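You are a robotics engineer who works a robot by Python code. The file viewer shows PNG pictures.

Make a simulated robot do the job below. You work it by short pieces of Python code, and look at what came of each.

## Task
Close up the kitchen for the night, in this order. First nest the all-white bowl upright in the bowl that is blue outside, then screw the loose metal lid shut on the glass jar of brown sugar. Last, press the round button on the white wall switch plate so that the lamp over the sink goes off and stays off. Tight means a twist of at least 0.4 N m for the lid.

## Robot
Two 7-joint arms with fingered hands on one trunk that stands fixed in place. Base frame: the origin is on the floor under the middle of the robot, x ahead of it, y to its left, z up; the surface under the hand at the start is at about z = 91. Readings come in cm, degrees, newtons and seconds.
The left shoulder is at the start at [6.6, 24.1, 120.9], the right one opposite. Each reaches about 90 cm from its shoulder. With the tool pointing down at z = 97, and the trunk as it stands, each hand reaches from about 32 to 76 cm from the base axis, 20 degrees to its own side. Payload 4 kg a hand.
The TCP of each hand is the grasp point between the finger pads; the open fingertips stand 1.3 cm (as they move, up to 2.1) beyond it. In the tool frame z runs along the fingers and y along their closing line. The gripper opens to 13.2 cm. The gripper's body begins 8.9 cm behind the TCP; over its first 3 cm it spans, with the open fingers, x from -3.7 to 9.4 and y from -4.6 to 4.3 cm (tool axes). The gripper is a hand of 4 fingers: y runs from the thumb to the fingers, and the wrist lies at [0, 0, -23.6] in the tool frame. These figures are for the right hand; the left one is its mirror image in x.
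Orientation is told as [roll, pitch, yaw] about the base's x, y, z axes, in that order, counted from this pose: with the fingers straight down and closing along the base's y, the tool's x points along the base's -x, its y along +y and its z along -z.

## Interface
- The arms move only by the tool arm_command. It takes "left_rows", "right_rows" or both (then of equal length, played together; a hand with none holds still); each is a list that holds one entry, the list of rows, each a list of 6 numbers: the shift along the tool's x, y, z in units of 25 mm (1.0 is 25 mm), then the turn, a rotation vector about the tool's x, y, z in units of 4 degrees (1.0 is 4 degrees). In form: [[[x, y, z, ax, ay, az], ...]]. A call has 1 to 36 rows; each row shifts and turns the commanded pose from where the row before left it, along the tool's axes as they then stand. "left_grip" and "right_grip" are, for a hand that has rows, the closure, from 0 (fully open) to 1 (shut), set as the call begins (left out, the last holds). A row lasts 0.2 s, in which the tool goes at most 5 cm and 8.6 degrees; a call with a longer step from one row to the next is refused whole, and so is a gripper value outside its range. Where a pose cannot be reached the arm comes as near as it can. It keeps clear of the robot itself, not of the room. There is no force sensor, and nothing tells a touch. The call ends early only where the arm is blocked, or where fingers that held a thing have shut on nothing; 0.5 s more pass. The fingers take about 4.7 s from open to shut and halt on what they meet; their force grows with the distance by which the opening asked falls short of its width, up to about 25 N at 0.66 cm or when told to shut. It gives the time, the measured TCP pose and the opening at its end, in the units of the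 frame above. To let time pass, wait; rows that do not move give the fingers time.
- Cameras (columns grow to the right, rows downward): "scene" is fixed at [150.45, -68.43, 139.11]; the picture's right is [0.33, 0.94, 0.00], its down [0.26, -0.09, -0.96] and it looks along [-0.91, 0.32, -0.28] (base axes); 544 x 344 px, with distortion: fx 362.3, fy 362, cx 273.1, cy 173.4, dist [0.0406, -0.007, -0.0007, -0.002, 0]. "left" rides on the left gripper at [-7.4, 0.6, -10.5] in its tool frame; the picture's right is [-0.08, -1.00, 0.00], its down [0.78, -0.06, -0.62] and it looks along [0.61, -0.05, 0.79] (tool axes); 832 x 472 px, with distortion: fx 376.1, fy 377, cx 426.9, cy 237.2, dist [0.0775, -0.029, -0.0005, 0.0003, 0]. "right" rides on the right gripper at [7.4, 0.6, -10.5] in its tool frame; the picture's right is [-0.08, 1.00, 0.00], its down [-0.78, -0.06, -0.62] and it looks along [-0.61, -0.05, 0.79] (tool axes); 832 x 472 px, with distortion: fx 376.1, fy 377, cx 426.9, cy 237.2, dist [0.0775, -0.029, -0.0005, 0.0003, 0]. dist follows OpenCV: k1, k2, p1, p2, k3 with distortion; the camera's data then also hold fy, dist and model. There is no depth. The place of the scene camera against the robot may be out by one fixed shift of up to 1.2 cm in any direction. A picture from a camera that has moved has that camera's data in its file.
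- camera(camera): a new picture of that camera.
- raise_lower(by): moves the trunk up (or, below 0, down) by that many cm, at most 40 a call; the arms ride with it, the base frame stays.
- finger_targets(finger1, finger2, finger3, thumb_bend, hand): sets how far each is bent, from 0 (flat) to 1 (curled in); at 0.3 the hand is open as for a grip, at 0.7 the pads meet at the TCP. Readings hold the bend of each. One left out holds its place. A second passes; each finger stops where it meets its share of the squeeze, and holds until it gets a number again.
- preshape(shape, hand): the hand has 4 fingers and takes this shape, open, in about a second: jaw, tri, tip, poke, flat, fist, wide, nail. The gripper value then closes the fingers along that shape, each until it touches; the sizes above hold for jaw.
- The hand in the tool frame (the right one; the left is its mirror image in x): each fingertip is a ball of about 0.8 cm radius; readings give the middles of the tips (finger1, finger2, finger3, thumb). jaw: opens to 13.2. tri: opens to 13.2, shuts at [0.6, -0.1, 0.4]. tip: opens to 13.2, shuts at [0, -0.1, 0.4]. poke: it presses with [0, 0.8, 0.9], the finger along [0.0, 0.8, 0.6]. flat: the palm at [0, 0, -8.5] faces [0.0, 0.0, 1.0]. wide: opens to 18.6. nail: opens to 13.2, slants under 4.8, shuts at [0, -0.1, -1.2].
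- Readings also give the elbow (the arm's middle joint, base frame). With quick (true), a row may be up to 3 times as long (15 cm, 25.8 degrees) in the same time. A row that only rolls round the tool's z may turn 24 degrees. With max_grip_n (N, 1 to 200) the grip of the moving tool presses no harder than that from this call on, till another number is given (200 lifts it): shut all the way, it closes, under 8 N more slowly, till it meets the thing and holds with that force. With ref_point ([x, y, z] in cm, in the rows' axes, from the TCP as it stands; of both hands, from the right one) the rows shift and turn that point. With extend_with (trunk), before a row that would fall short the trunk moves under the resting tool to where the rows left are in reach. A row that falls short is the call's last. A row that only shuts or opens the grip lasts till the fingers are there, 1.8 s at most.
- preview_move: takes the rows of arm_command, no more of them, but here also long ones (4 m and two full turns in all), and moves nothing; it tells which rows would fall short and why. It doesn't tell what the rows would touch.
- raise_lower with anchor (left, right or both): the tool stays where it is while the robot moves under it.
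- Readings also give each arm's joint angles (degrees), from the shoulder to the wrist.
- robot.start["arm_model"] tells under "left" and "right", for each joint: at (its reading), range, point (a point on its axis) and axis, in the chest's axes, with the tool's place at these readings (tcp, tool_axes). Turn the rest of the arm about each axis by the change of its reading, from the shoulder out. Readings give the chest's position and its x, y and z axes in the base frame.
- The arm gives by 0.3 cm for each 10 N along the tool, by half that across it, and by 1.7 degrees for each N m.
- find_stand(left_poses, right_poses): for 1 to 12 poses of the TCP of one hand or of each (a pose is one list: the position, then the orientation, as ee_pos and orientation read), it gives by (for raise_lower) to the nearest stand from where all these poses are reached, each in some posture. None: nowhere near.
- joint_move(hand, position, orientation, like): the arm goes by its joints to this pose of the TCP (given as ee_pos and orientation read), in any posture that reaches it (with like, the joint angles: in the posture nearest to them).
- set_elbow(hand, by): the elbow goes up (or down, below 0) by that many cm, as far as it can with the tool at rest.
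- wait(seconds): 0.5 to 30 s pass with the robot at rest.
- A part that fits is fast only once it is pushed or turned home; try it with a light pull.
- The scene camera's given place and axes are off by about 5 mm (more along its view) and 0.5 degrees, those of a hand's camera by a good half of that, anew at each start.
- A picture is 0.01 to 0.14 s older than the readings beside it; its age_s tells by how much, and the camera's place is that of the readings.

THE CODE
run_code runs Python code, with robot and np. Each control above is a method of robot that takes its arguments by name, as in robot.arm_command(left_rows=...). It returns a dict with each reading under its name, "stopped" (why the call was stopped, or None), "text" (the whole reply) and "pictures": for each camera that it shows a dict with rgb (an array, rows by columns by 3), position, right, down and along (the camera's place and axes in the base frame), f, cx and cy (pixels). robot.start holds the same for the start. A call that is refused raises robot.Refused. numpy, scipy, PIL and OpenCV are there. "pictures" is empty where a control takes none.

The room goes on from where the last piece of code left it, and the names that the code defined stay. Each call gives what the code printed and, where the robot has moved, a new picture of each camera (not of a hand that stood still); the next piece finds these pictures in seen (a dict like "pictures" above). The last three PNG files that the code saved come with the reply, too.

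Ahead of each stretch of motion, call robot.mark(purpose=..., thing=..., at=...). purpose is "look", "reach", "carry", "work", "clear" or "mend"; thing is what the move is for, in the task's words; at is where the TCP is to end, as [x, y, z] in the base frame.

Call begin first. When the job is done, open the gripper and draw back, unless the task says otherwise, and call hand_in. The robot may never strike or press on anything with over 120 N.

Request:
begin()

```text
The code runs in /workdir/runs/start0.
t: 0.0
left_ee_pos: [31.73, -3.24, 144.5]
left_orientation: [0.0, 0.0, 0.0]
left_grip_width: 13.2
left_shape: jaw
left_bend: [0.3, 0.3, 0.3, 0.3]
left_fingertips: [[-2.32, 7.39, 0.52], [0.06, 7.4, 0.49], [2.32, 7.41, 0.52], [0.05, -7.63, 0.35]]
left_joint angles: [159.6, 1.6, 82.8, 60.6, 153.3, 115.2, -20.0]
left_elbow: [21.23, 22.14, 152.28]
right_ee_pos: [36.77, -44.14, 145.77]
right_orientation: [-0.1, 0.0, -0.1]
right_grip_width: 13.19
right_shape: jaw
right_bend: [0.3, 0.3, 0.3, 0.3]
right_fingertips: [[2.31, 7.45, 0.56], [-0.02, 7.37, 0.51], [-2.36, 7.41, 0.51], [-0.05, -7.55, 0.42]]
right_joint angles: [166.1, -5.3, -60.4, 59.1, -160.4, 115.2, 39.9]
right_elbow: [18.28, -23.73, 153.16]
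trunk travel left (down, up): [-22.2, 12.9]
chest position: [4.68, -0.12, 120.98]
chest axes: [[0.998, 0.0, -0.0633], [0.0, 1.0, 0.0], [0.0633, 0.0, 0.998]]
at 0 s; pictures: scene, right, left
```

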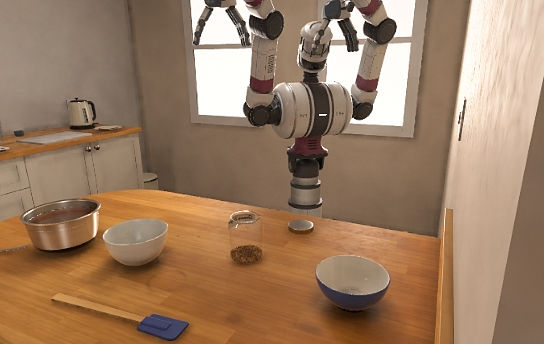

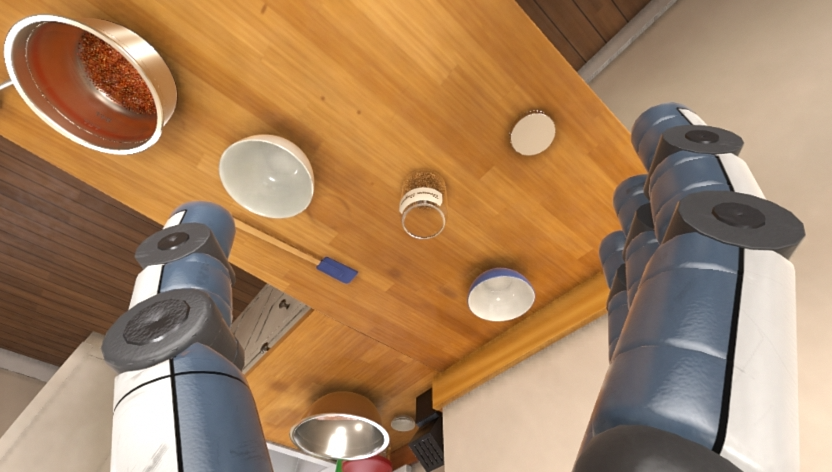

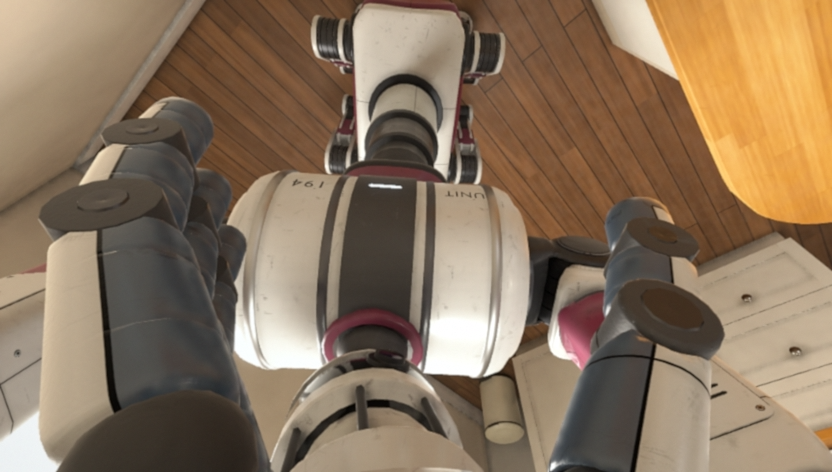

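```python
import numpy as np, cv2, json
from PIL import Image
S=robot.start
for k,v in S.items():
    if k not in('pictures','text'): print(k,v)
for k,p in S['pictures'].items():
    print(k,{a:(b if a!='rgb' else b.shape) for a,b in p.items()})
P0=S['pictures']
def up(p,name,box=None,s=3):
    im=Image.fromarray(p['rgb'] if isinstance(p,dict) else p)
    if box: im=im.crop(box)
    im=im.resize((int(im.width*s),int(im.height*s)),Image.BICUBIC); im.save(name)
up(P0['scene'],'s.png',None,3); up(P0['right'],'r.png',None,2)
```

```text
stopped None
t 0.0
left_ee_pos [31.73, -3.24, 144.5]
left_orientation [0.0, 0.0, 0.0]
left_grip_width 13.2
left_shape jaw
left_bend [0.3, 0.3, 0.3, 0.3]
left_fingertips [[-2.32, 7.39, 0.52], [0.06, 7.4, 0.49], [2.32, 7.41, 0.52], [0.05, -7.63, 0.35]]
left_joint angles [159.6, 1.6, 82.8, 60.6, 153.3, 115.2, -20.0]
left_elbow [21.23, 22.14, 152.28]
right_ee_pos [36.77, -44.14, 145.77]
right_orientation [-0.1, 0.0, -0.1]
right_grip_width 13.19
right_shape jaw
right_bend [0.3, 0.3, 0.3, 0.3]
right_fingertips [[2.31, 7.45, 0.56], [-0.02, 7.37, 0.51], [-2.36, 7.41, 0.51], [-0.05, -7.55, 0.42]]
right_joint angles [166.1, -5.3, -60.4, 59.1, -160.4, 115.2, 39.9]
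right_elbow [18.28, -23.73, 153.16]
trunk travel left (down, up) [-22.2, 12.9]
chest position [4.68, -0.12, 120.98]
chest axes [[0.998, 0.0, -0.0633], [0.0, 1.0, 0.0], [0.0633, 0.0, 0.998]]
arm_model {'left': {'at': [159.62, 1.63, 82.75, 60.64, 153.31, 115.16, -20.01], 'range': [[-66.0, 170.0], [-23.0, 147.0], [-147.0, 147.0], [2.0, 144.0], [-164.0, 164.0], [-115.0, 115.0], [-172.0, 172.0]], 'point': [[2.0, 17.02, 0.0], [2.0, 24.12, 0.0], [5.58, 24.41, 9.65], [14.34, 22.08, 32.11], [17.93, 15.01, 39.12], [24.01, -3.3, 48.69], [24.36, -3.31, 43.2]], 'axis': [[0.0, -1.0, 0.0], [-0.9374, 0.0, 0.3482], [-0.3481, -0.0285, -0.937], [0.9287, 0.1261, -0.3488], [-0.2823, 0.8503, -0.4442], [0.9378, 0.3422, 0.059], [-0.063, 0.0005, 0.998]], 'slides': [False, False, False, False, False, False, False], 'tcp': [25.5, -3.32, 25.1], 'tool_axes': [[-0.998, -0.0001, -0.063], [-0.0001, 1.0, -0.0005], [0.063, -0.0005, -0.998]]}, 'right': {'at': [166.14, -5.29, -60.35, 59.09, -160.35, 115.16, 39.87], 'range': [[-66.0, 170.0], [-23.0, 147.0], [-147.0, 147.0], [2.0, 144.0], [-164.0, 164.0], [-115.0, 115.0], [-172.0, 172.0]], 'point': [[2.0, -17.02, 0.0], [2.0, -24.12, 0.0], [4.46, -23.17, 9.95], [11.7, -23.59, 33.06], [17.13, -29.04, 40.32], [29.0, -44.02, 50.27], [29.35, -44.02, 44.78]], 'axis': [[0.0, -1.0, 0.0], [0.9709, 0.0, -0.2395], [0.2385, 0.0922, 0.9668], [0.8329, 0.4926, -0.2524], [0.551, -0.6951, 0.4618], [0.7669, 0.64, 0.0482], [0.0635, -0.0009, -0.998]], 'slides': [False, False, False, False, False, False, False], 'tcp': [30.5, -44.04, 26.68], 'tool_axes': [[-0.998, 0.0015, -0.0635], [0.0015, 1.0, -0.0008], [0.0635, -0.0009, -0.998]]}}
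scene {'position': array([150.45, -68.43, 139.11]), 'right': array([0.3334, 0.9428, 0.    ]), 'down': array([ 0.2599, -0.0919, -0.9613]), 'along': array([-0.9063,  0.3205, -0.2757]), 'f': 362.3, 'cx': 273.1, 'cy': 173.4, 'fy': 362.0, 'dist': array([ 0.0406, -0.007 , -0.0007, -0.002 ,  0.    ]), 'model': 'radial', 'age_s': 0.077, 'rgb': (344, 544, 3)}
right {'position': array([ 29.27, -43.5 , 156.27]), 'right': array([ 7.940e-02,  9.969e-01, -6.000e-04]), 'down': array([ 0.785 , -0.0621,  0.6164]), 'along': array([ 0.6144, -0.0495, -0.7875]), 'f': 376.1, 'cx': 426.9, 'cy': 237.2, 'fy': 377.0, 'dist': array([ 0.0775, -0.029 , -0.0005,  0.0003,  0.    ]), 'model': 'radial', 'age_s': 0.084, 'rgb': (472, 832, 3)}
left {'position': array([ 39.05,  -2.76, 154.97]), 'right': array([ 7.900e-02, -9.969e-01, -4.000e-04]), 'down': array([-0.784 , -0.0624,  0.6176]), 'along': array([-0.6157, -0.0484, -0.7865]), 'f': 376.1, 'cx': 426.9, 'cy': 237.2, 'fy': 377.0, 'dist': array([ 0.0775, -0.029 , -0.0005,  0.0003,  0.    ]), 'model': 'radial', 'age_s': 0.072, 'rgb': (472, 832, 3)}
at 0 s; pictures: s.png, r.png
```

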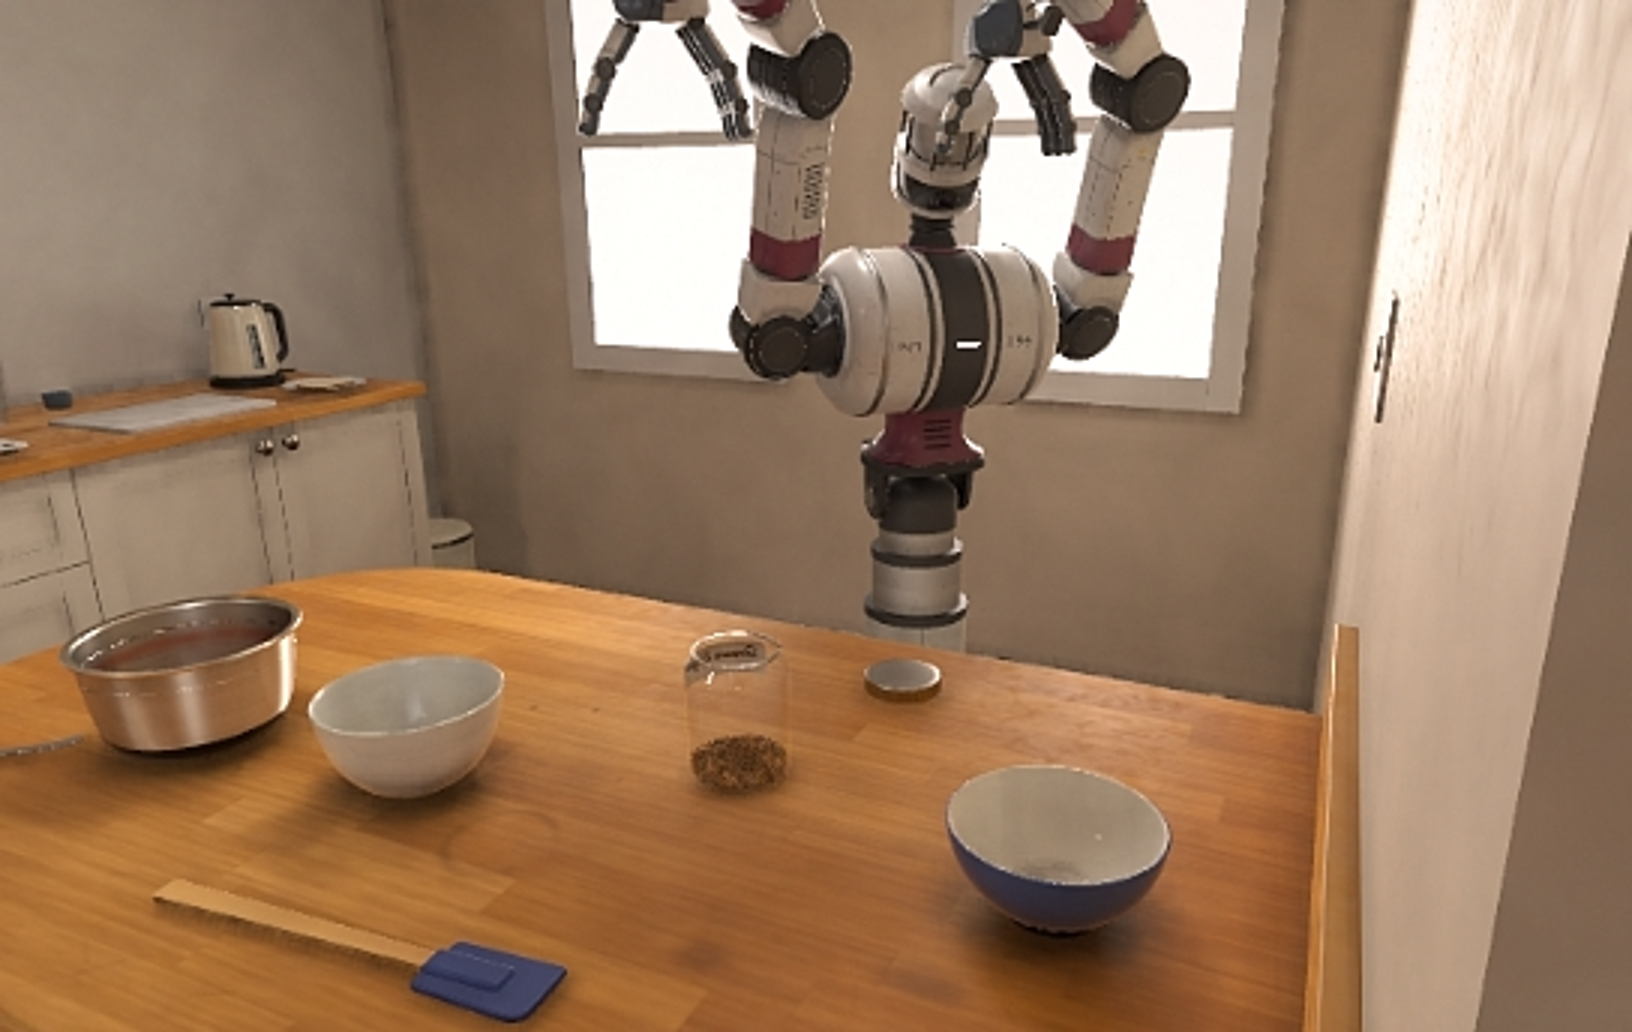

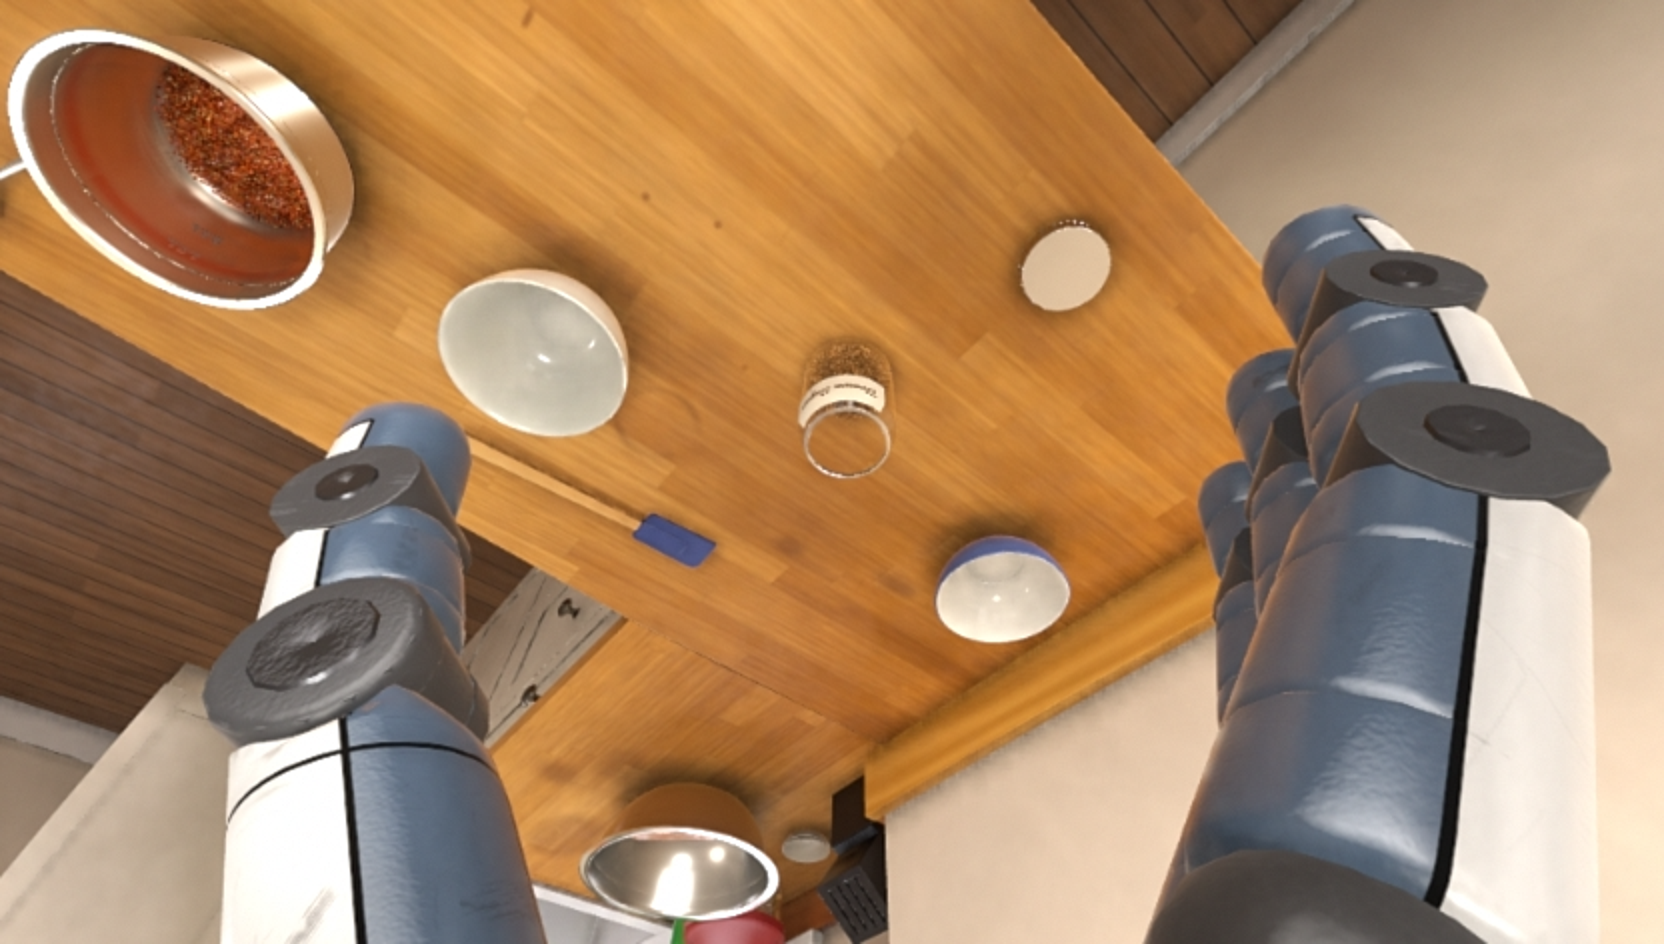

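```python
from scipy.spatial.transform import Rotation as Ro
from scipy.optimize import least_squares
np.set_printoptions(precision=2,suppress=True,linewidth=160)
def Kof(p): return np.array([[p['f'],0,p['cx']],[0,p['fy'],p['cy']],[0,0,1.]])
def Rc(p): return np.array([p['right'],p['down'],p['along']],float)
def ray(p,uv):
    n=cv2.undistortPoints(np.array(uv,float).reshape(-1,1,2),Kof(p),np.array(p['dist'],float)).reshape(-1,2)
    d=np.c_[n,np.ones(len(n))]@Rc(p); d/=np.linalg.norm(d,axis=1)[:,None]
    return d[0] if np.ndim(uv)==1 else d
def proj(p,X):
    X=np.array(X,float); c=(X.reshape(-1,3)-p['position'])@Rc(p).T
    uv=cv2.projectPoints(c.reshape(-1,1,3),np.zeros(3),np.zeros(3),Kof(p),np.array(p['dist'],float))[0].reshape(-1,2)
    return uv[0] if X.ndim==1 else uv
def onz(p,uv,z):
    d=ray(p,uv); o=np.array(p['position'])
    if d.ndim==1: return o+d*(z-o[2])/d[2]
    return o+d*((z-o[2])/d[:,2])[:,None]
def tri(*obs):
    A=np.zeros((3,3));b=np.zeros(3)
    for p,uv in obs:
        d=ray(p,uv);M=np.eye(3)-np.outer(d,d);A+=M;b+=M@p['position']
    X=np.linalg.solve(A,b)
    return X,[float(np.round(np.linalg.norm(np.cross(X-p['position'],ray(p,uv))),2)) for p,uv in obs]
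sc,rc=P0['scene'],P0['right']
print('lid top',tri((sc,(903/3-.33,675/3-.33)),(rc,(1066/2-.25,268/2-.25))))
print('jar top',tri((sc,(735/3-.33,651/3-.33)),(rc,(847/2-.25,440/2-.25))))
print('white',tri((sc,(406/3-.33,696/3-.33)),(rc,(533/2-.25,356/2-.25))))
print('blue',tri((sc,(1058/3-.33,824/3-.33)),(rc,(1003/2-.25,597/2-.25))))
print('spat corner',tri((sc,(567/3,970/3)),(rc,(716/2,545/2))))
print('spot',tri((sc,(531/3,707/3)),(rc,(646/2,197/2))),tri((sc,(595/3,709/3)),(rc,(718/2,225/2))))
for uv in [(1033,0),(1262,268),(0,270),(620,617),(1195,545),(880,743)]:
    print(uv,onz(rc,np.array(uv)/2,91))
up(sc,'a.png',(215,195,330,275),10); up(rc,'b.png',(385,95,570,250),7); up(sc,'c.png',(430,80,500,160),12)
```

```text
lid top (array([ 57.26, -27.  ,  93.55]), [0.43, 0.43])
jar top (array([ 67.05, -46.91, 102.98]), [0.28, 0.28])
white (array([ 58.83, -73.1 ,  99.41]), [0.01, 0.01])
blue (array([ 93.4 , -31.48,  98.29]), [0.54, 0.54])
spat corner (array([ 88.65, -64.09,  91.91]), [0.34, 0.34])
spot (array([ 48.87, -62.45,  92.02]), [0.02, 0.02]) (array([ 51.56, -56.8 ,  92.1 ]), [0.15, 0.15])
(1033, 0) [ 37.83 -31.21  91.  ]
(1262, 268) [59.89 -9.57 91.  ]
(0, 270) [  51.82 -120.16   91.  ]
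(620, 617) [100.89 -79.28  91.  ]
(1195, 545) [93.78 -8.65 91.  ]
(880, 743) [131.71 -47.74  91.  ]
at 0 s; pictures: a.png, b.png, c.png
```

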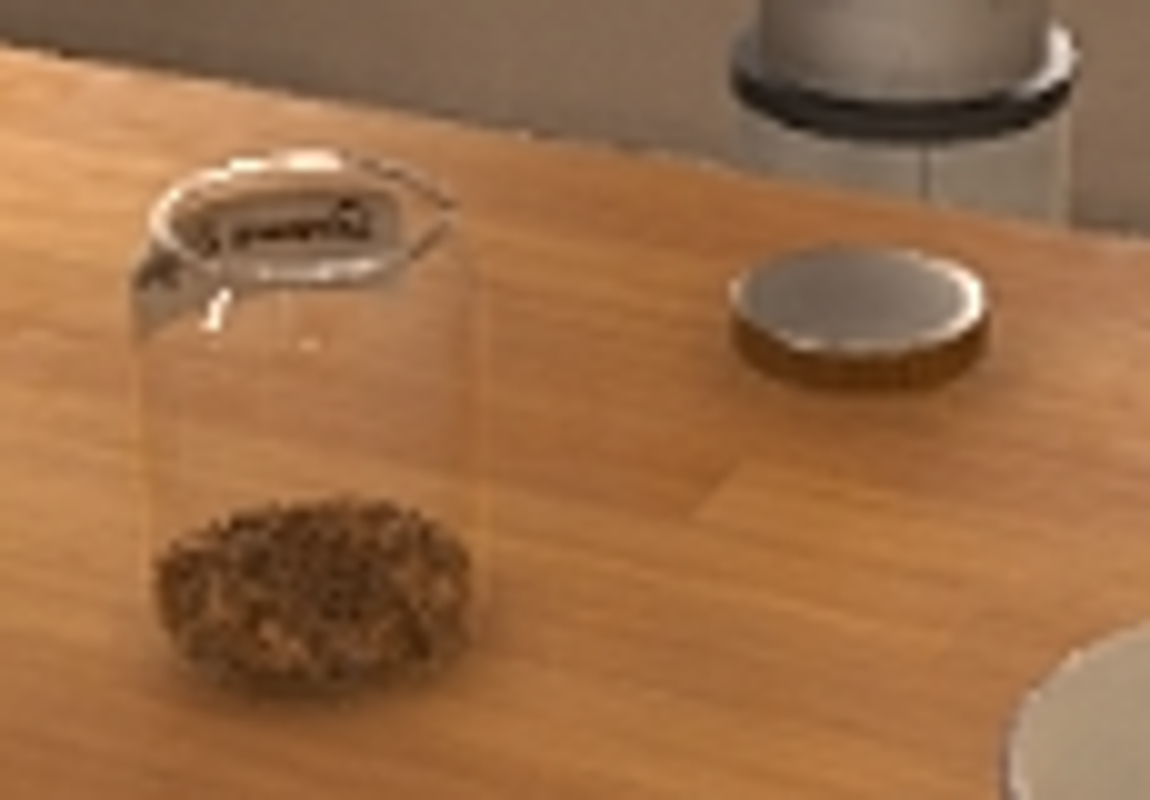

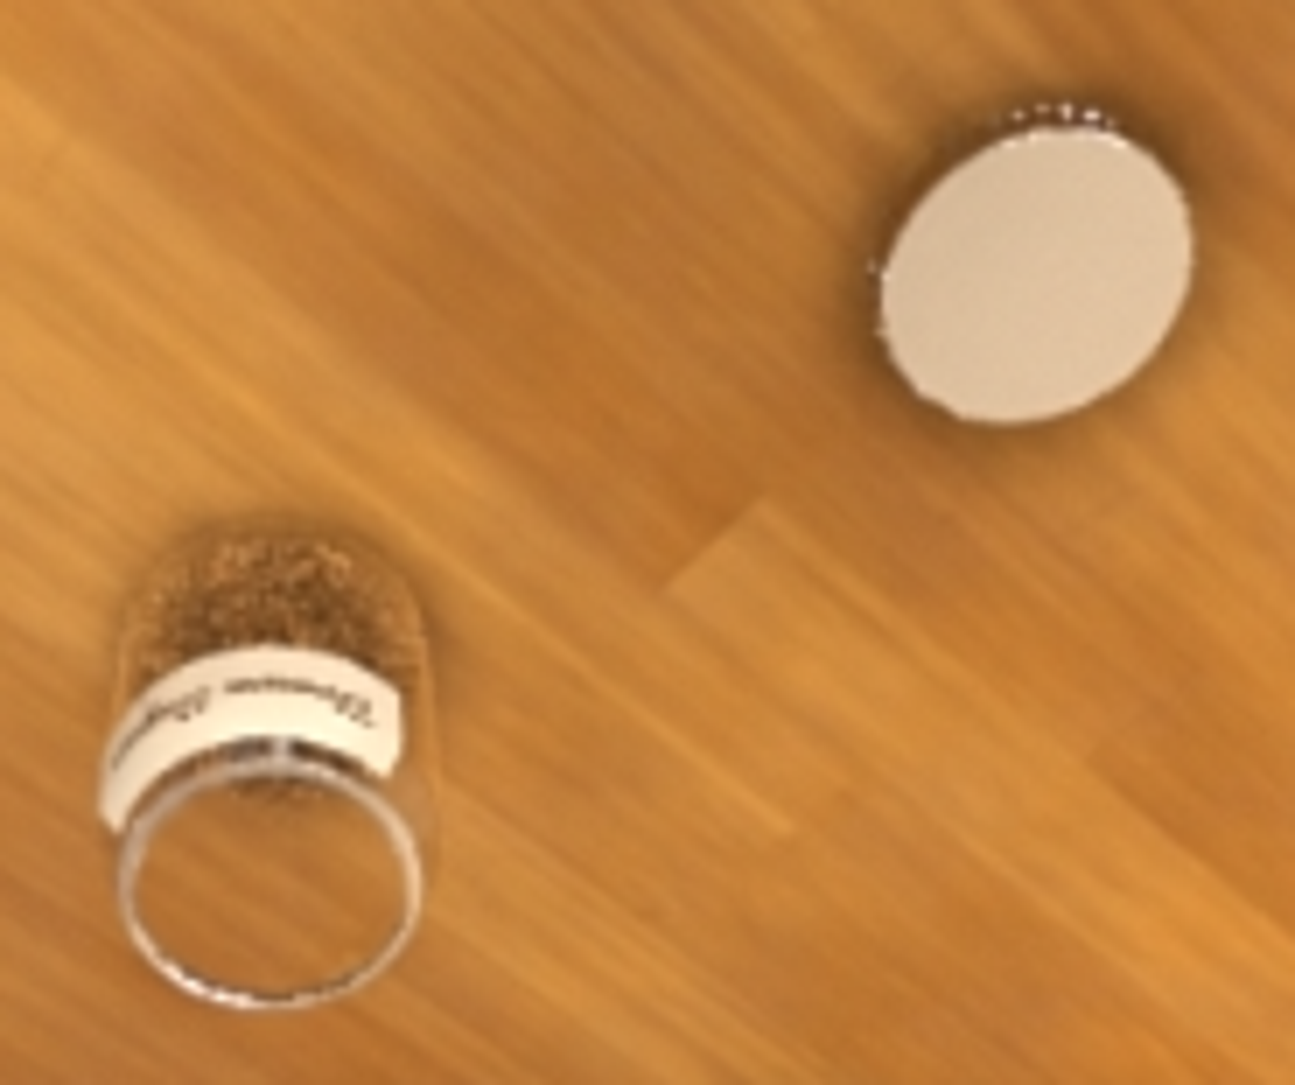

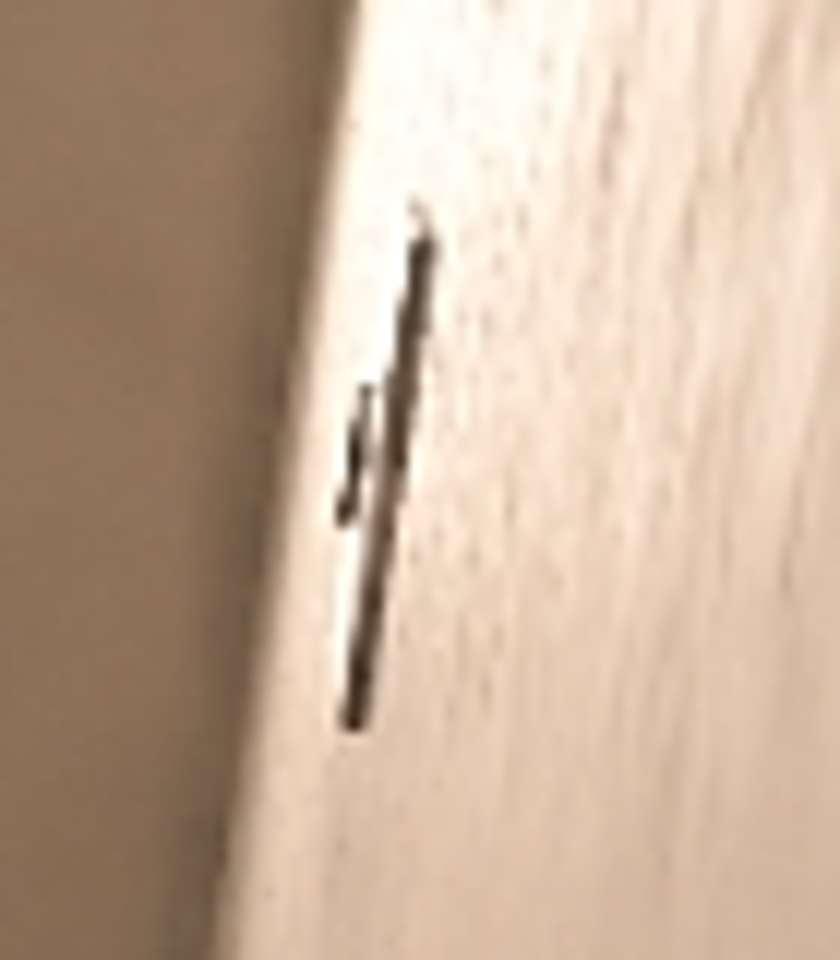

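```python
R0=np.diag([-1.,1,-1])
def R_of(o): return Ro.from_euler('xyz',o,degrees=True).as_matrix()@R0
def o_of(R): return Ro.from_matrix(R@R0).as_euler('xyz',degrees=True)
def Rzy(z,y):
    z=np.array(z,float);z/=np.linalg.norm(z);y=np.array(y,float);y=y-z*(y@z);y/=np.linalg.norm(y)
    return np.c_[np.cross(y,z),y,z]
def pose(p,R): return [float(v) for v in np.r_[p,o_of(R)]]
for x in [80,90,94,98,102,106,110,114,118,122]:
    R=Rzy([1,0,-0.1],[0,1,0])
    r=robot.find_stand(right_poses=[pose([x,-24.1,100],R)])
    print(x,{k:v for k,v in r.items() if k not in('pictures',)})
```

```text
80 {'stopped': None, 'text': 'by: 0.0', 'by': 0.0}
90 {'stopped': None, 'text': 'by: -20.0', 'by': -20.0}
94 {'stopped': None, 'text': 'by: -20.0', 'by': -20.0}
98 {'stopped': None, 'text': 'by: -20.0', 'by': -20.0}
102 {'stopped': None, 'text': 'by: -20.0', 'by': -20.0}
106 {'stopped': None, 'text': 'by: -20.0', 'by': -20.0}
110 {'stopped': None, 'text': 'by: None', 'by': None}
114 {'stopped': None, 'text': 'by: None', 'by': None}
118 {'stopped': None, 'text': 'by: None', 'by': None}
122 {'stopped': None, 'text': 'by: None', 'by': None}
at 0 s; pictures: scene
```

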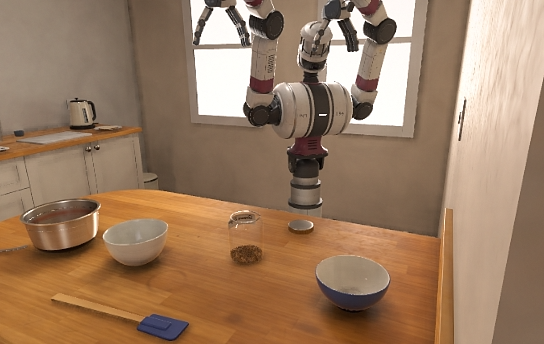

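```python
import time
t0=time.time()
def fs(**k):
    return robot.find_stand(**k)['by']
R=R_of([0,0,0])
for z in [95,105]:
    print('down z',z,[(x,fs(right_poses=[pose([x,-24.1,z],R)])) for x in range(68,100,2)])
R=Rzy([1,0,0],[0,1,0])
for z in [100,120]:
    print('fwd z',z,[(x,fs(right_poses=[pose([x,-24.1,z],R)])) for x in range(82,120,2)])
print(time.time()-t0)
```

```text
down z 95 [(68, -20.0), (70, -20.0), (72, -20.0), (74, -20.0), (76, -20.0), (78, -20.0), (80, None), (82, None), (84, None), (86, None), (88, None), (90, None), (92, None), (94, None), (96, None), (98, None)]
down z 105 [(68, -20.0), (70, -20.0), (72, -20.0), (74, -20.0), (76, None), (78, None), (80, None), (82, None), (84, None), (86, None), (88, None), (90, None), (92, None), (94, None), (96, None), (98, None)]
code4:11: UserWarning: Gimbal lock detected. Setting third angle to zero since it is not possible to uniquely determine all angles.
  print('fwd z',z,[(x,fs(right_poses=[pose([x,-24.1,z],R)])) for x in range(82,120,2)])
fwd z 100 [(82, -10.0), (84, -10.0), (86, -10.0), (88, -10.0), (90, -20.0), (92, -20.0), (94, -20.0), (96, -20.0), (98, -20.0), (100, -20.0), (102, -20.0), (104, -20.0), (106, -20.0), (108, None), (110, None), (112, None), (114, None), (116, None), (118, None)]
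fwd z 120 [(82, 0.0), (84, -10.0), (86, -10.0), (88, -10.0), (90, -20.0), (92, -20.0), (94, -20.0), (96, -20.0), (98, -20.0), (100, -20.0), (102, -20.0), (104, None), (106, None), (108, None), (110, None), (112, None), (114, None), (116, None), (118, None)]
7.436965227127075
at 0 s; pictures: scene
```

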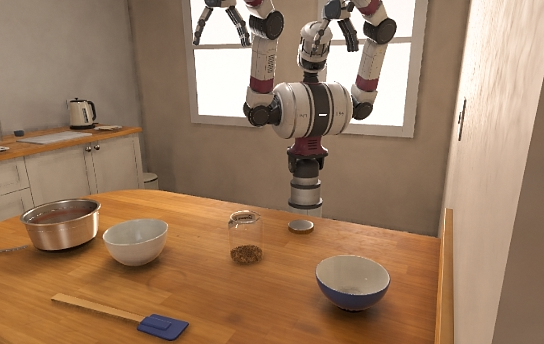

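```python
def avg(cam,n=6):
    ps=[robot.camera(camera=cam)['pictures'][cam] for _ in range(n)]
    p=dict(ps[-1]); p['rgb']=np.mean([q['rgb'].astype(float) for q in ps],0).round().astype(np.uint8); return p
sc=avg('scene',8); rc=avg('right',6); lc=avg('left',2)
sc0,rc0,lc0=sc,rc,lc
from PIL import ImageDraw
def view(p,name,box,s,curves=(),pts=(),grid=10):
    im=Image.fromarray(p['rgb']).crop(box); im=im.resize((int(im.width*s),int(im.height*s)),Image.BICUBIC)
    d=ImageDraw.Draw(im)
    T=lambda uv:((uv[0]+.5-box[0])*s,(uv[1]+.5-box[1])*s)
    if grid:
        for u in range((box[0]//grid+1)*grid,box[2],grid):
            x=T((u,0))[0]; d.line([x,0,x,8],fill=(255,255,0)); d.text((x+2,8),str(u),fill=(255,255,0))
        for v in range((box[1]//grid+1)*grid,box[3],grid):
            y=T((0,v))[1]; d.line([0,y,8,y],fill=(255,255,0)); d.text((10,y-5),str(v),fill=(255,255,0))
    cols=[(255,0,0),(0,255,0),(0,160,255),(255,0,255),(0,255,255),(255,255,0)]
    for i,c in enumerate(curves):
        for uv in proj(p,c):
            x,y=T(uv); d.ellipse([x-1,y-1,x+1,y+1],fill=cols[i%6])
    for uv in pts:
        x,y=T(uv); d.line([x-4,y,x+4,y],fill=(0,255,255)); d.line([x,y-4,x,y+4],fill=(0,255,255))
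    im.save(name)
def circ(c,r,n=72):
    a=np.linspace(0,2*np.pi,n,endpoint=False); return np.array(c)+r*np.c_[np.cos(a),np.sin(a),0*a]
view(sc,'a.png',(90,205,180,280),12,[circ([58.83,-73.1,99.41],8.2)])
view(sc,'b.png',(305,245,400,320),12,[circ([93.4,-31.48,98.29],8.0)])
view(rc,'c.png',(205,120,550,335),4.5,[circ([58.83,-73.1,99.41],8.2),circ([93.4,-31.48,98.29],8.0)],grid=20)
```

```text
at 0 s; pictures: a.png, b.png, c.png
```

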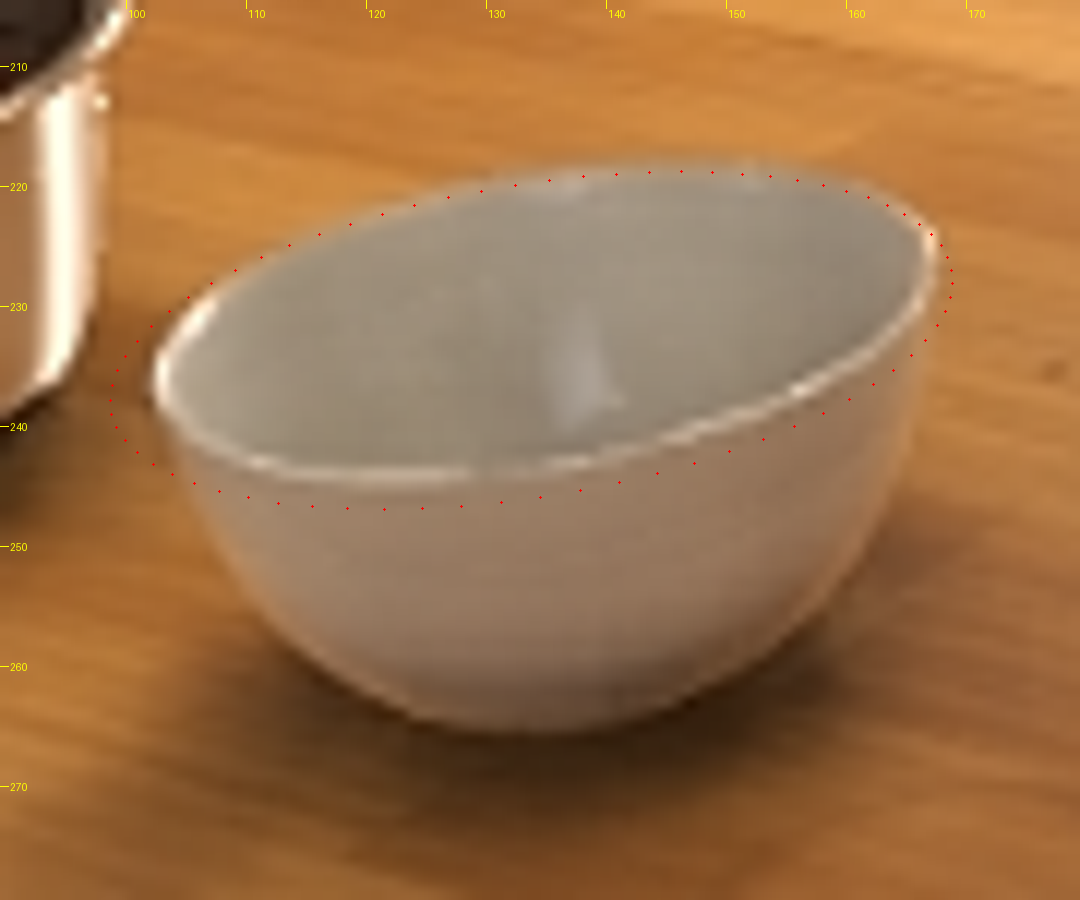

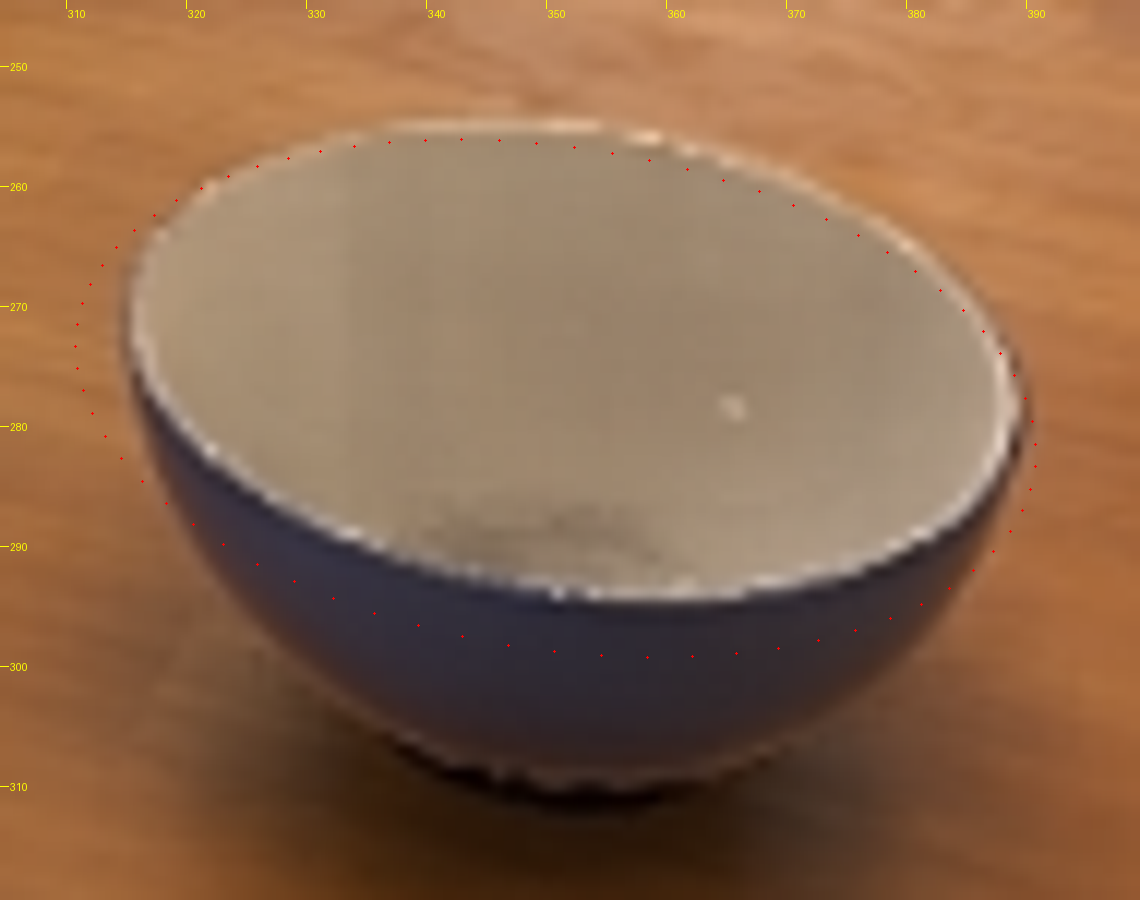

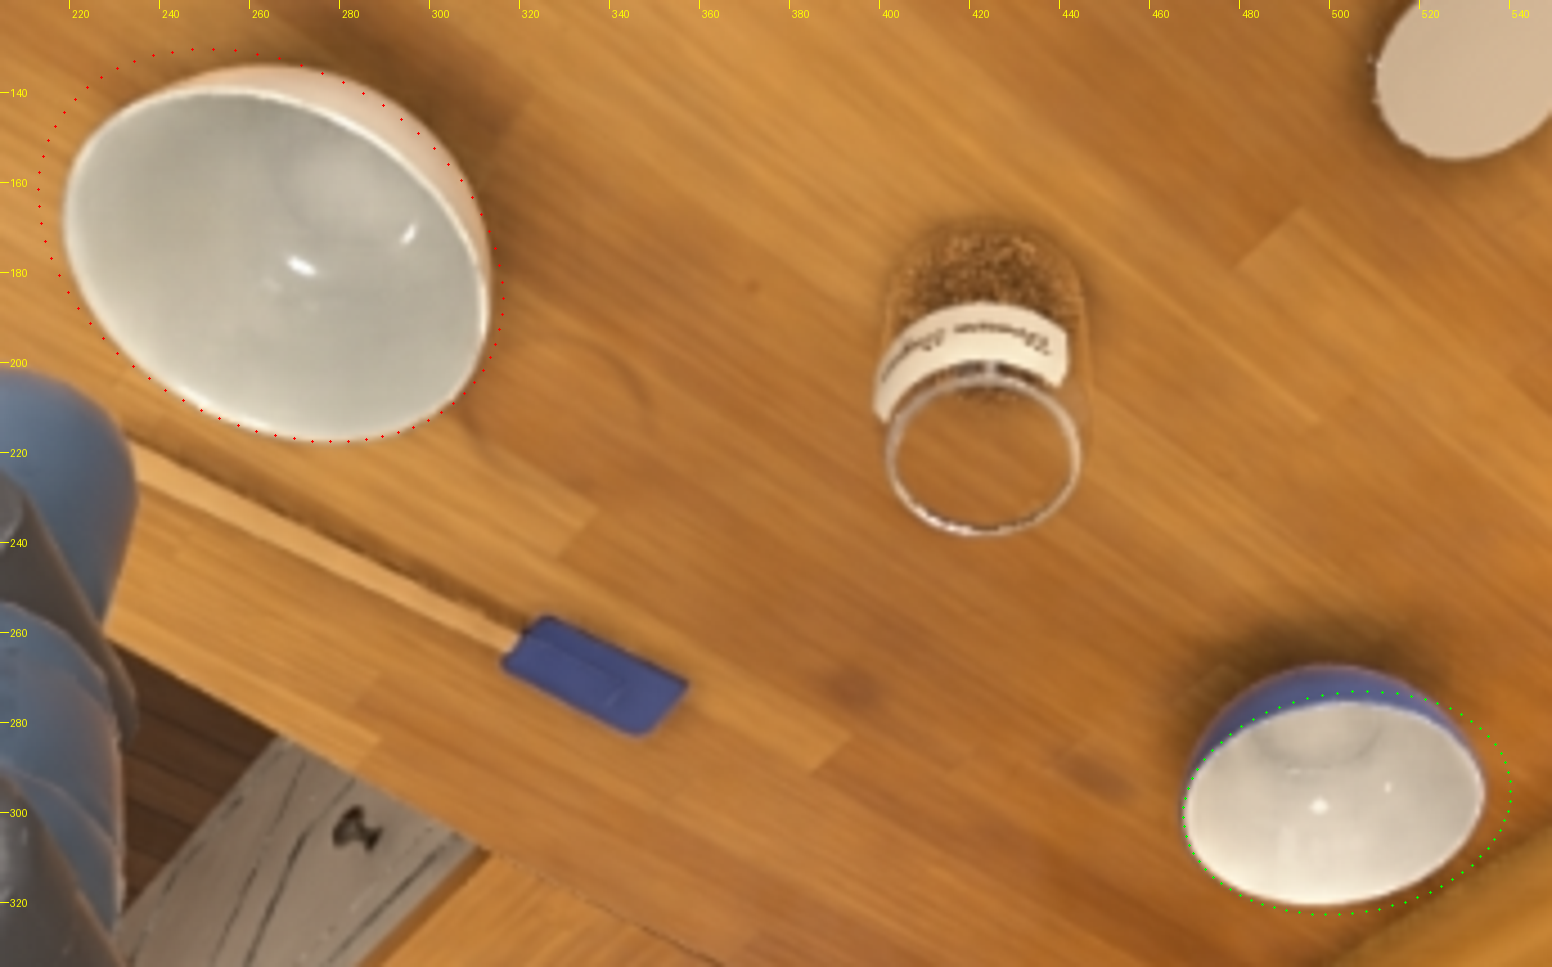

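```python
def px(pts,box,s): return np.array(pts,float)/s+np.array(box[:2])-.5
def fitc(p,uv,z):
    X=onz(p,uv,z)[:,:2]
    A=np.c_[2*X,np.ones(len(X))]; s=np.linalg.lstsq(A,(X**2).sum(1),rcond=None)[0]
    r=np.sqrt(s[2]+s[0]**2+s[1]**2); return np.array([s[0],s[1],z,r,np.std(np.linalg.norm(X-s[:2],axis=1))])
wS=px([(153,375),(200,305),(300,245),(450,192),(600,165),(720,158),(850,180),(938,245),(915,320),(800,398),(650,455),(500,480),(350,485),(230,462),(170,420)],(90,205),12)
wR=px([(62,220),(80,145),(140,100),(220,86),(320,105),(400,155),(460,225),(489,305),(470,385),(410,430),(330,442),(240,424),(150,372),(90,300)],(205,120),4.5)
bS=px([(127,315),(155,230),(230,172),(350,130),(500,117),(650,130),(800,175),(920,245),(1000,330),(1022,410),(990,490),(900,555),(780,592),(650,603),(500,588),(350,543),(230,470),(150,390)],(305,245),12)
bR=px([(1183,810),(1205,765),(1270,718),(1350,700),(1430,718),(1475,760),(1485,795),(1460,850),(1390,893),(1320,906),(1250,893),(1200,857)],(205,120),4.5)
lidR=px([(881,300),(905,220),(970,155),(1060,126),(1140,150),(1185,205),(1192,260),(1165,335),(1100,398),(1010,424),(930,400),(892,355)],(385,95),7)
lidS=px([(730,297),(770,260),(850,245),(940,260),(988,300),(950,338),(860,353),(770,335)],(215,195),10)
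jarR=px([(886,455),(905,410),(945,383),(990,375),(1040,390),(1072,425),(1081,462),(1060,508),(1020,531),(980,537),(930,524),(897,492)],(205,120),4.5)
jarS=px([(150,222),(200,172),(310,150),(400,165),(455,212),(410,263),(310,285),(200,272)],(215,195),10)
for n,a,b,zs in [('white',wS,wR,[98,98.5,99,99.5]),('blue',bS,bR,[97.5,98,98.5,99]),('lid',lidS,lidR,[92,92.5,93,93.5]),('jar',jarS,jarR,[102,102.5,103])]:
    for z in zs: print(n,fitc(sc,a,z),fitc(rc,b,z))
def profile(p,sil,c,zs):
    # biggest circle at each height inside the silhouette polyline
    t=np.linspace(0,len(sil)-1,300); s=np.c_[np.interp(t,range(len(sil)),sil[:,0]),np.interp(t,range(len(sil)),sil[:,1])]
    return [(round(c[2]-z,1),round(float(np.min(np.linalg.norm(onz(p,s,z)[:,:2]-c[:2],axis=1))),2)) for z in zs]
wsil=px([(155,400),(175,460),(210,535),(260,610),(320,668),(400,712),(470,730),(540,736),(620,728),(700,702),(780,652),(845,580),(895,490),(922,390),(937,280)],(90,205),12)
bsil=px([(127,340),(140,420),(175,510),(230,595),(300,670),(390,735),(480,772),(590,787),(700,778),(800,738),(880,680),(950,595),(1000,500),(1020,430)],(305,245),12)
c=fitc(sc,wS,99)[:3]; print(profile(sc,wsil,c,99-np.arange(0,9,.5)))
c=fitc(sc,bS,98.3)[:3]; print(profile(sc,bsil,c,98.3-np.arange(0,9,.5)))
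```

```text
white [ 54.77 -72.95  98.     8.16   0.17] [ 60.23 -73.91  98.     7.75   0.09]
white [ 55.94 -72.89  98.5    8.06   0.17] [ 59.97 -73.65  98.5    7.69   0.09]
white [ 57.1  -72.84  99.     7.96   0.17] [ 59.7  -73.39  99.     7.62   0.09]
white [ 58.27 -72.78  99.5    7.86   0.17] [ 59.43 -73.13  99.5    7.55   0.09]
blue [ 91.38 -29.79  97.5    7.82   0.1 ] [ 94.18 -31.93  97.5    7.42   0.06]
blue [ 92.09 -30.26  98.     7.72   0.1 ] [ 93.63 -32.03  98.     7.36   0.06]
blue [ 92.8  -30.72  98.5    7.63   0.1 ] [ 93.08 -32.12  98.5    7.29   0.06]
blue [ 93.51 -31.18  99.     7.54   0.1 ] [ 92.52 -32.22  99.     7.23   0.06]
lid [ 53.54 -24.99  92.     4.08   0.06] [ 57.94 -27.08  92.     3.86   0.03]
lid [ 54.57 -25.45  92.5    4.04   0.06] [ 57.72 -27.21  92.5    3.83   0.03]
lid [ 55.6  -25.91  93.     3.99   0.06] [ 57.5  -27.34  93.     3.8    0.03]
lid [ 56.62 -26.37  93.5    3.95   0.06] [ 57.27 -27.47  93.5    3.77   0.02]
jar [ 64.38 -45.89 102.     4.3    0.21] [ 68.06 -47.3  102.     3.87   0.04]
jar [ 65.54 -46.2  102.5    4.24   0.21] [ 67.7  -47.26 102.5    3.83   0.04]
jar [ 66.7  -46.5  103.     4.18   0.21] [ 67.35 -47.23 103.     3.8    0.04]
[(np.float64(0.0), 7.73), (np.float64(0.5), 7.63), (np.float64(1.0), 7.53), (np.float64(1.5), 7.43), (np.float64(2.0), 7.33), (np.float64(2.5), 7.24), (np.float64(3.0), 7.09), (np.float64(3.5), 6.93), (np.float64(4.0), 6.77), (np.float64(4.5), 6.61), (np.float64(5.0), 6.37), (np.float64(5.5), 6.08), (np.float64(6.0), 5.79), (np.float64(6.5), 5.45), (np.float64(7.0), 5.01), (np.float64(7.5), 4.53), (np.float64(8.0), 3.82), (np.float64(8.5), 2.96)]
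[(np.float64(0.0), 7.54), (np.float64(0.5), 7.46), (np.float64(1.0), 7.38), (np.float64(1.5), 7.22), (np.float64(2.0), 7.05), (np.float64(2.5), 6.88), (np.float64(3.0), 6.63), (np.float64(3.5), 6.38), (np.float64(4.0), 6.09), (np.float64(4.5), 5.72), (np.float64(5.0), 5.3), (np.float64(5.5), 4.77), (np.float64(6.0), 4.11), (np.float64(6.5), 3.42), (np.float64(7.0), 2.72), (np.float64(7.5), 2.03), (np.float64(8.0), 1.33), (np.float64(8.5), 0.64)]
at 0 s; pictures: none, as the robot has not moved
```

```python
def dirv(az,el): 
    a,e=np.radians([az,el]); return np.array([np.cos(a)*np.cos(e),np.sin(a)*np.cos(e),np.sin(e)])
def Rbowl(az,tilt): return Rzy(dirv(az,-90+tilt),dirv(az,tilt))
J=np.array([67.7,-47.3,96.5])
for el in [0,-8,-15]:
    RL=Rzy(dirv(-57,el),dirv(33,0))
    print(el,[(e,fs(left_poses=[pose(J+e*dirv(-57,0),RL)])) for e in [-4,-2,-1,0,1,2,3,4]])
W=np.array([60,-73.6,98.6]);B=np.array([93.6,-32,97.8])
for tl in [25,35,45]:
    print(tl,fs(right_poses=[pose(W-7.3*dirv(-52,0)+[0,0,-1],Rbowl(-52,tl))]),[fs(right_poses=[pose(B-7.3*dirv(-6,0)+[0,0,h],Rbowl(-6,tl))]) for h in [2,8,12,16]])
print('cap',fs(right_poses=[pose([67.7,-47.3,106],R_of([0,0,0]))]))
# wall
for uv in [(1195,545),(1040,645),(880,743)]: print('splash base',onz(rc,np.array(uv)/2,91))
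for uv in [(190,5),(140,75),(85,150)]: print('baseboard L',onz(lc,np.array(uv),0))
for uv in [(1155,143),(1305,2)]: print('baseboard R',onz(rc,np.array(uv)/2,0))
wn=dirv(44.5,0)
for w0 in [61,62,63,64,65]:
    d=ray(sc,(459,117.5)); t=(w0-sc['position']@wn)/(d@wn); print(w0,sc['position']+t*d)
print('pot',fitc(rc,np.array([(10,100),(80,30),(200,70),(300,160),(325,255),(250,308),(120,265),(40,185)])/2,101))
# finger joints in the tool frame
Rt=R_of(S['right_orientation']);pt=np.array(S['right_ee_pos'])
for uv,x in [((1403/2,273/2),3.3),((1476/2,430/2),3.4),((347/2,481/2),1.0),((313/2,643/2),1.1)]:
    d=Rt.T@ray(rc,uv);o=Rt.T@(rc['position']-pt);print(o+d*(x-o[0])/d[0])
view(sc,'a.png',(180,0,290,60),12)
```

```text
code7:8: UserWarning: Gimbal lock detected. Setting third angle to zero since it is not possible to uniquely determine all angles.
  print(el,[(e,fs(left_poses=[pose(J+e*dirv(-57,0),RL)])) for e in [-4,-2,-1,0,1,2,3,4]])
0 [(-4, None), (-2, None), (-1, None), (0, None), (1, None), (2, None), (3, None), (4, None)]
-8 [(-4, None), (-2, None), (-1, None), (0, None), (1, None), (2, None), (3, None), (4, None)]
-15 [(-4, None), (-2, None), (-1, None), (0, None), (1, None), (2, None), (3, None), (4, None)]
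25 -10.0 [-20.0, None, None, None]
35 0.0 [-20.0, -20.0, -20.0, None]
45 0.0 [-20.0, -20.0, -20.0, -20.0]
cap -20.0
splash base [93.78 -8.65 91.  ]
splash base [110.71 -25.27  91.  ]
splash base [131.71 -47.74  91.  ]
baseboard L [12.15 76.91  0.  ]
baseboard L [-12.99 102.68   0.  ]
baseboard L [-46.77 137.33   0.  ]
baseboard R [75.08 11.01  0.  ]
baseboard R [54.6  32.32  0.  ]
61 [ 75.66  10.04 126.7 ]
62 [ 30.46  57.46 119.2 ]
63 [-14.74 104.88 111.71]
64 [-59.94 152.3  104.21]
65 [-105.14  199.73   96.71]
pot [ 43.34 -91.88 101.     9.24   0.11]
[ 3.3   6.66 -1.99]
[ 3.4   5.48 -5.17]
[ 1.   -7.39 -1.58]
[ 1.1  -6.01 -4.76]
at 0 s; pictures: scene, a.png
```

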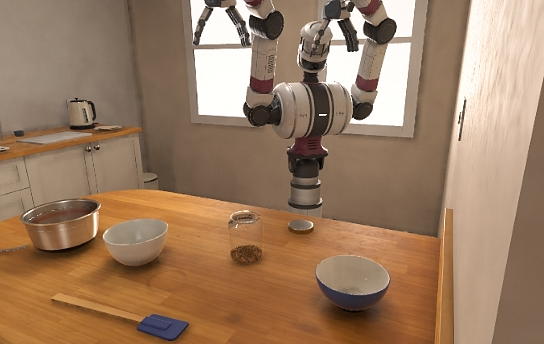

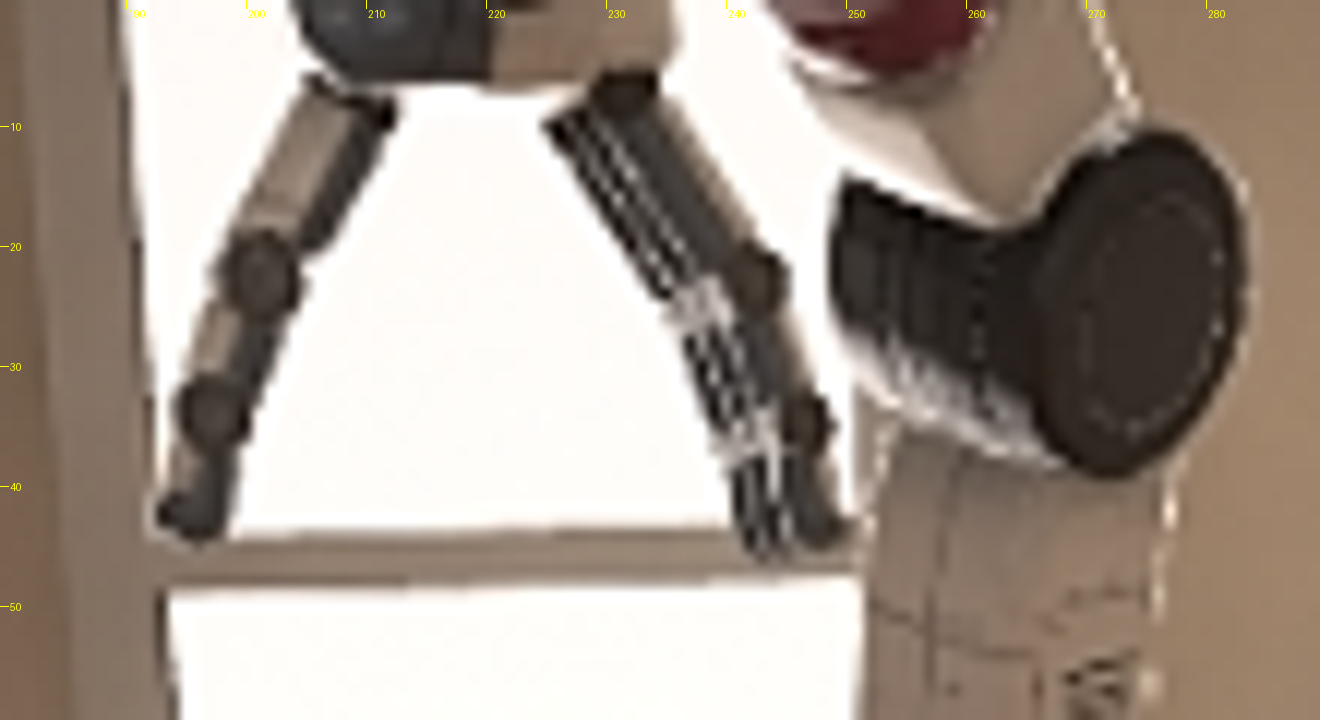

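```python
import warnings; warnings.filterwarnings('ignore')
for az in [-66,-74,-82,-90]:
  for el in [-1,-8]:
    RL=Rzy(dirv(az,el),dirv(az+90,0))
    print(az,el,[(e,fs(left_poses=[pose(J+e*dirv(az,0),RL)])) for e in [-12,-10,-8,-6,-5,-4,-3,-2,-1,0]])
```

```text
-66 -1 [(-12, -20.0), (-10, -20.0), (-8, -20.0), (-6, None), (-5, None), (-4, None), (-3, None), (-2, None), (-1, None), (0, None)]
-66 -8 [(-12, -20.0), (-10, -20.0), (-8, -20.0), (-6, None), (-5, None), (-4, None), (-3, None), (-2, None), (-1, None), (0, None)]
-74 -1 [(-12, -20.0), (-10, -20.0), (-8, -20.0), (-6, None), (-5, None), (-4, None), (-3, None), (-2, None), (-1, None), (0, None)]
-74 -8 [(-12, -20.0), (-10, -20.0), (-8, -20.0), (-6, None), (-5, None), (-4, None), (-3, None), (-2, None), (-1, None), (0, None)]
-82 -1 [(-12, -20.0), (-10, -20.0), (-8, -20.0), (-6, None), (-5, None), (-4, None), (-3, None), (-2, None), (-1, None), (0, None)]
-82 -8 [(-12, -20.0), (-10, -20.0), (-8, -20.0), (-6, None), (-5, None), (-4, None), (-3, None), (-2, None), (-1, None), (0, None)]
-90 -1 [(-12, -20.0), (-10, None), (-8, None), (-6, None), (-5, None), (-4, None), (-3, None), (-2, None), (-1, None), (0, None)]
-90 -8 [(-12, -20.0), (-10, -20.0), (-8, None), (-6, None), (-5, None), (-4, None), (-3, None), (-2, None), (-1, None), (0, None)]
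at 0 s; pictures: scene
```

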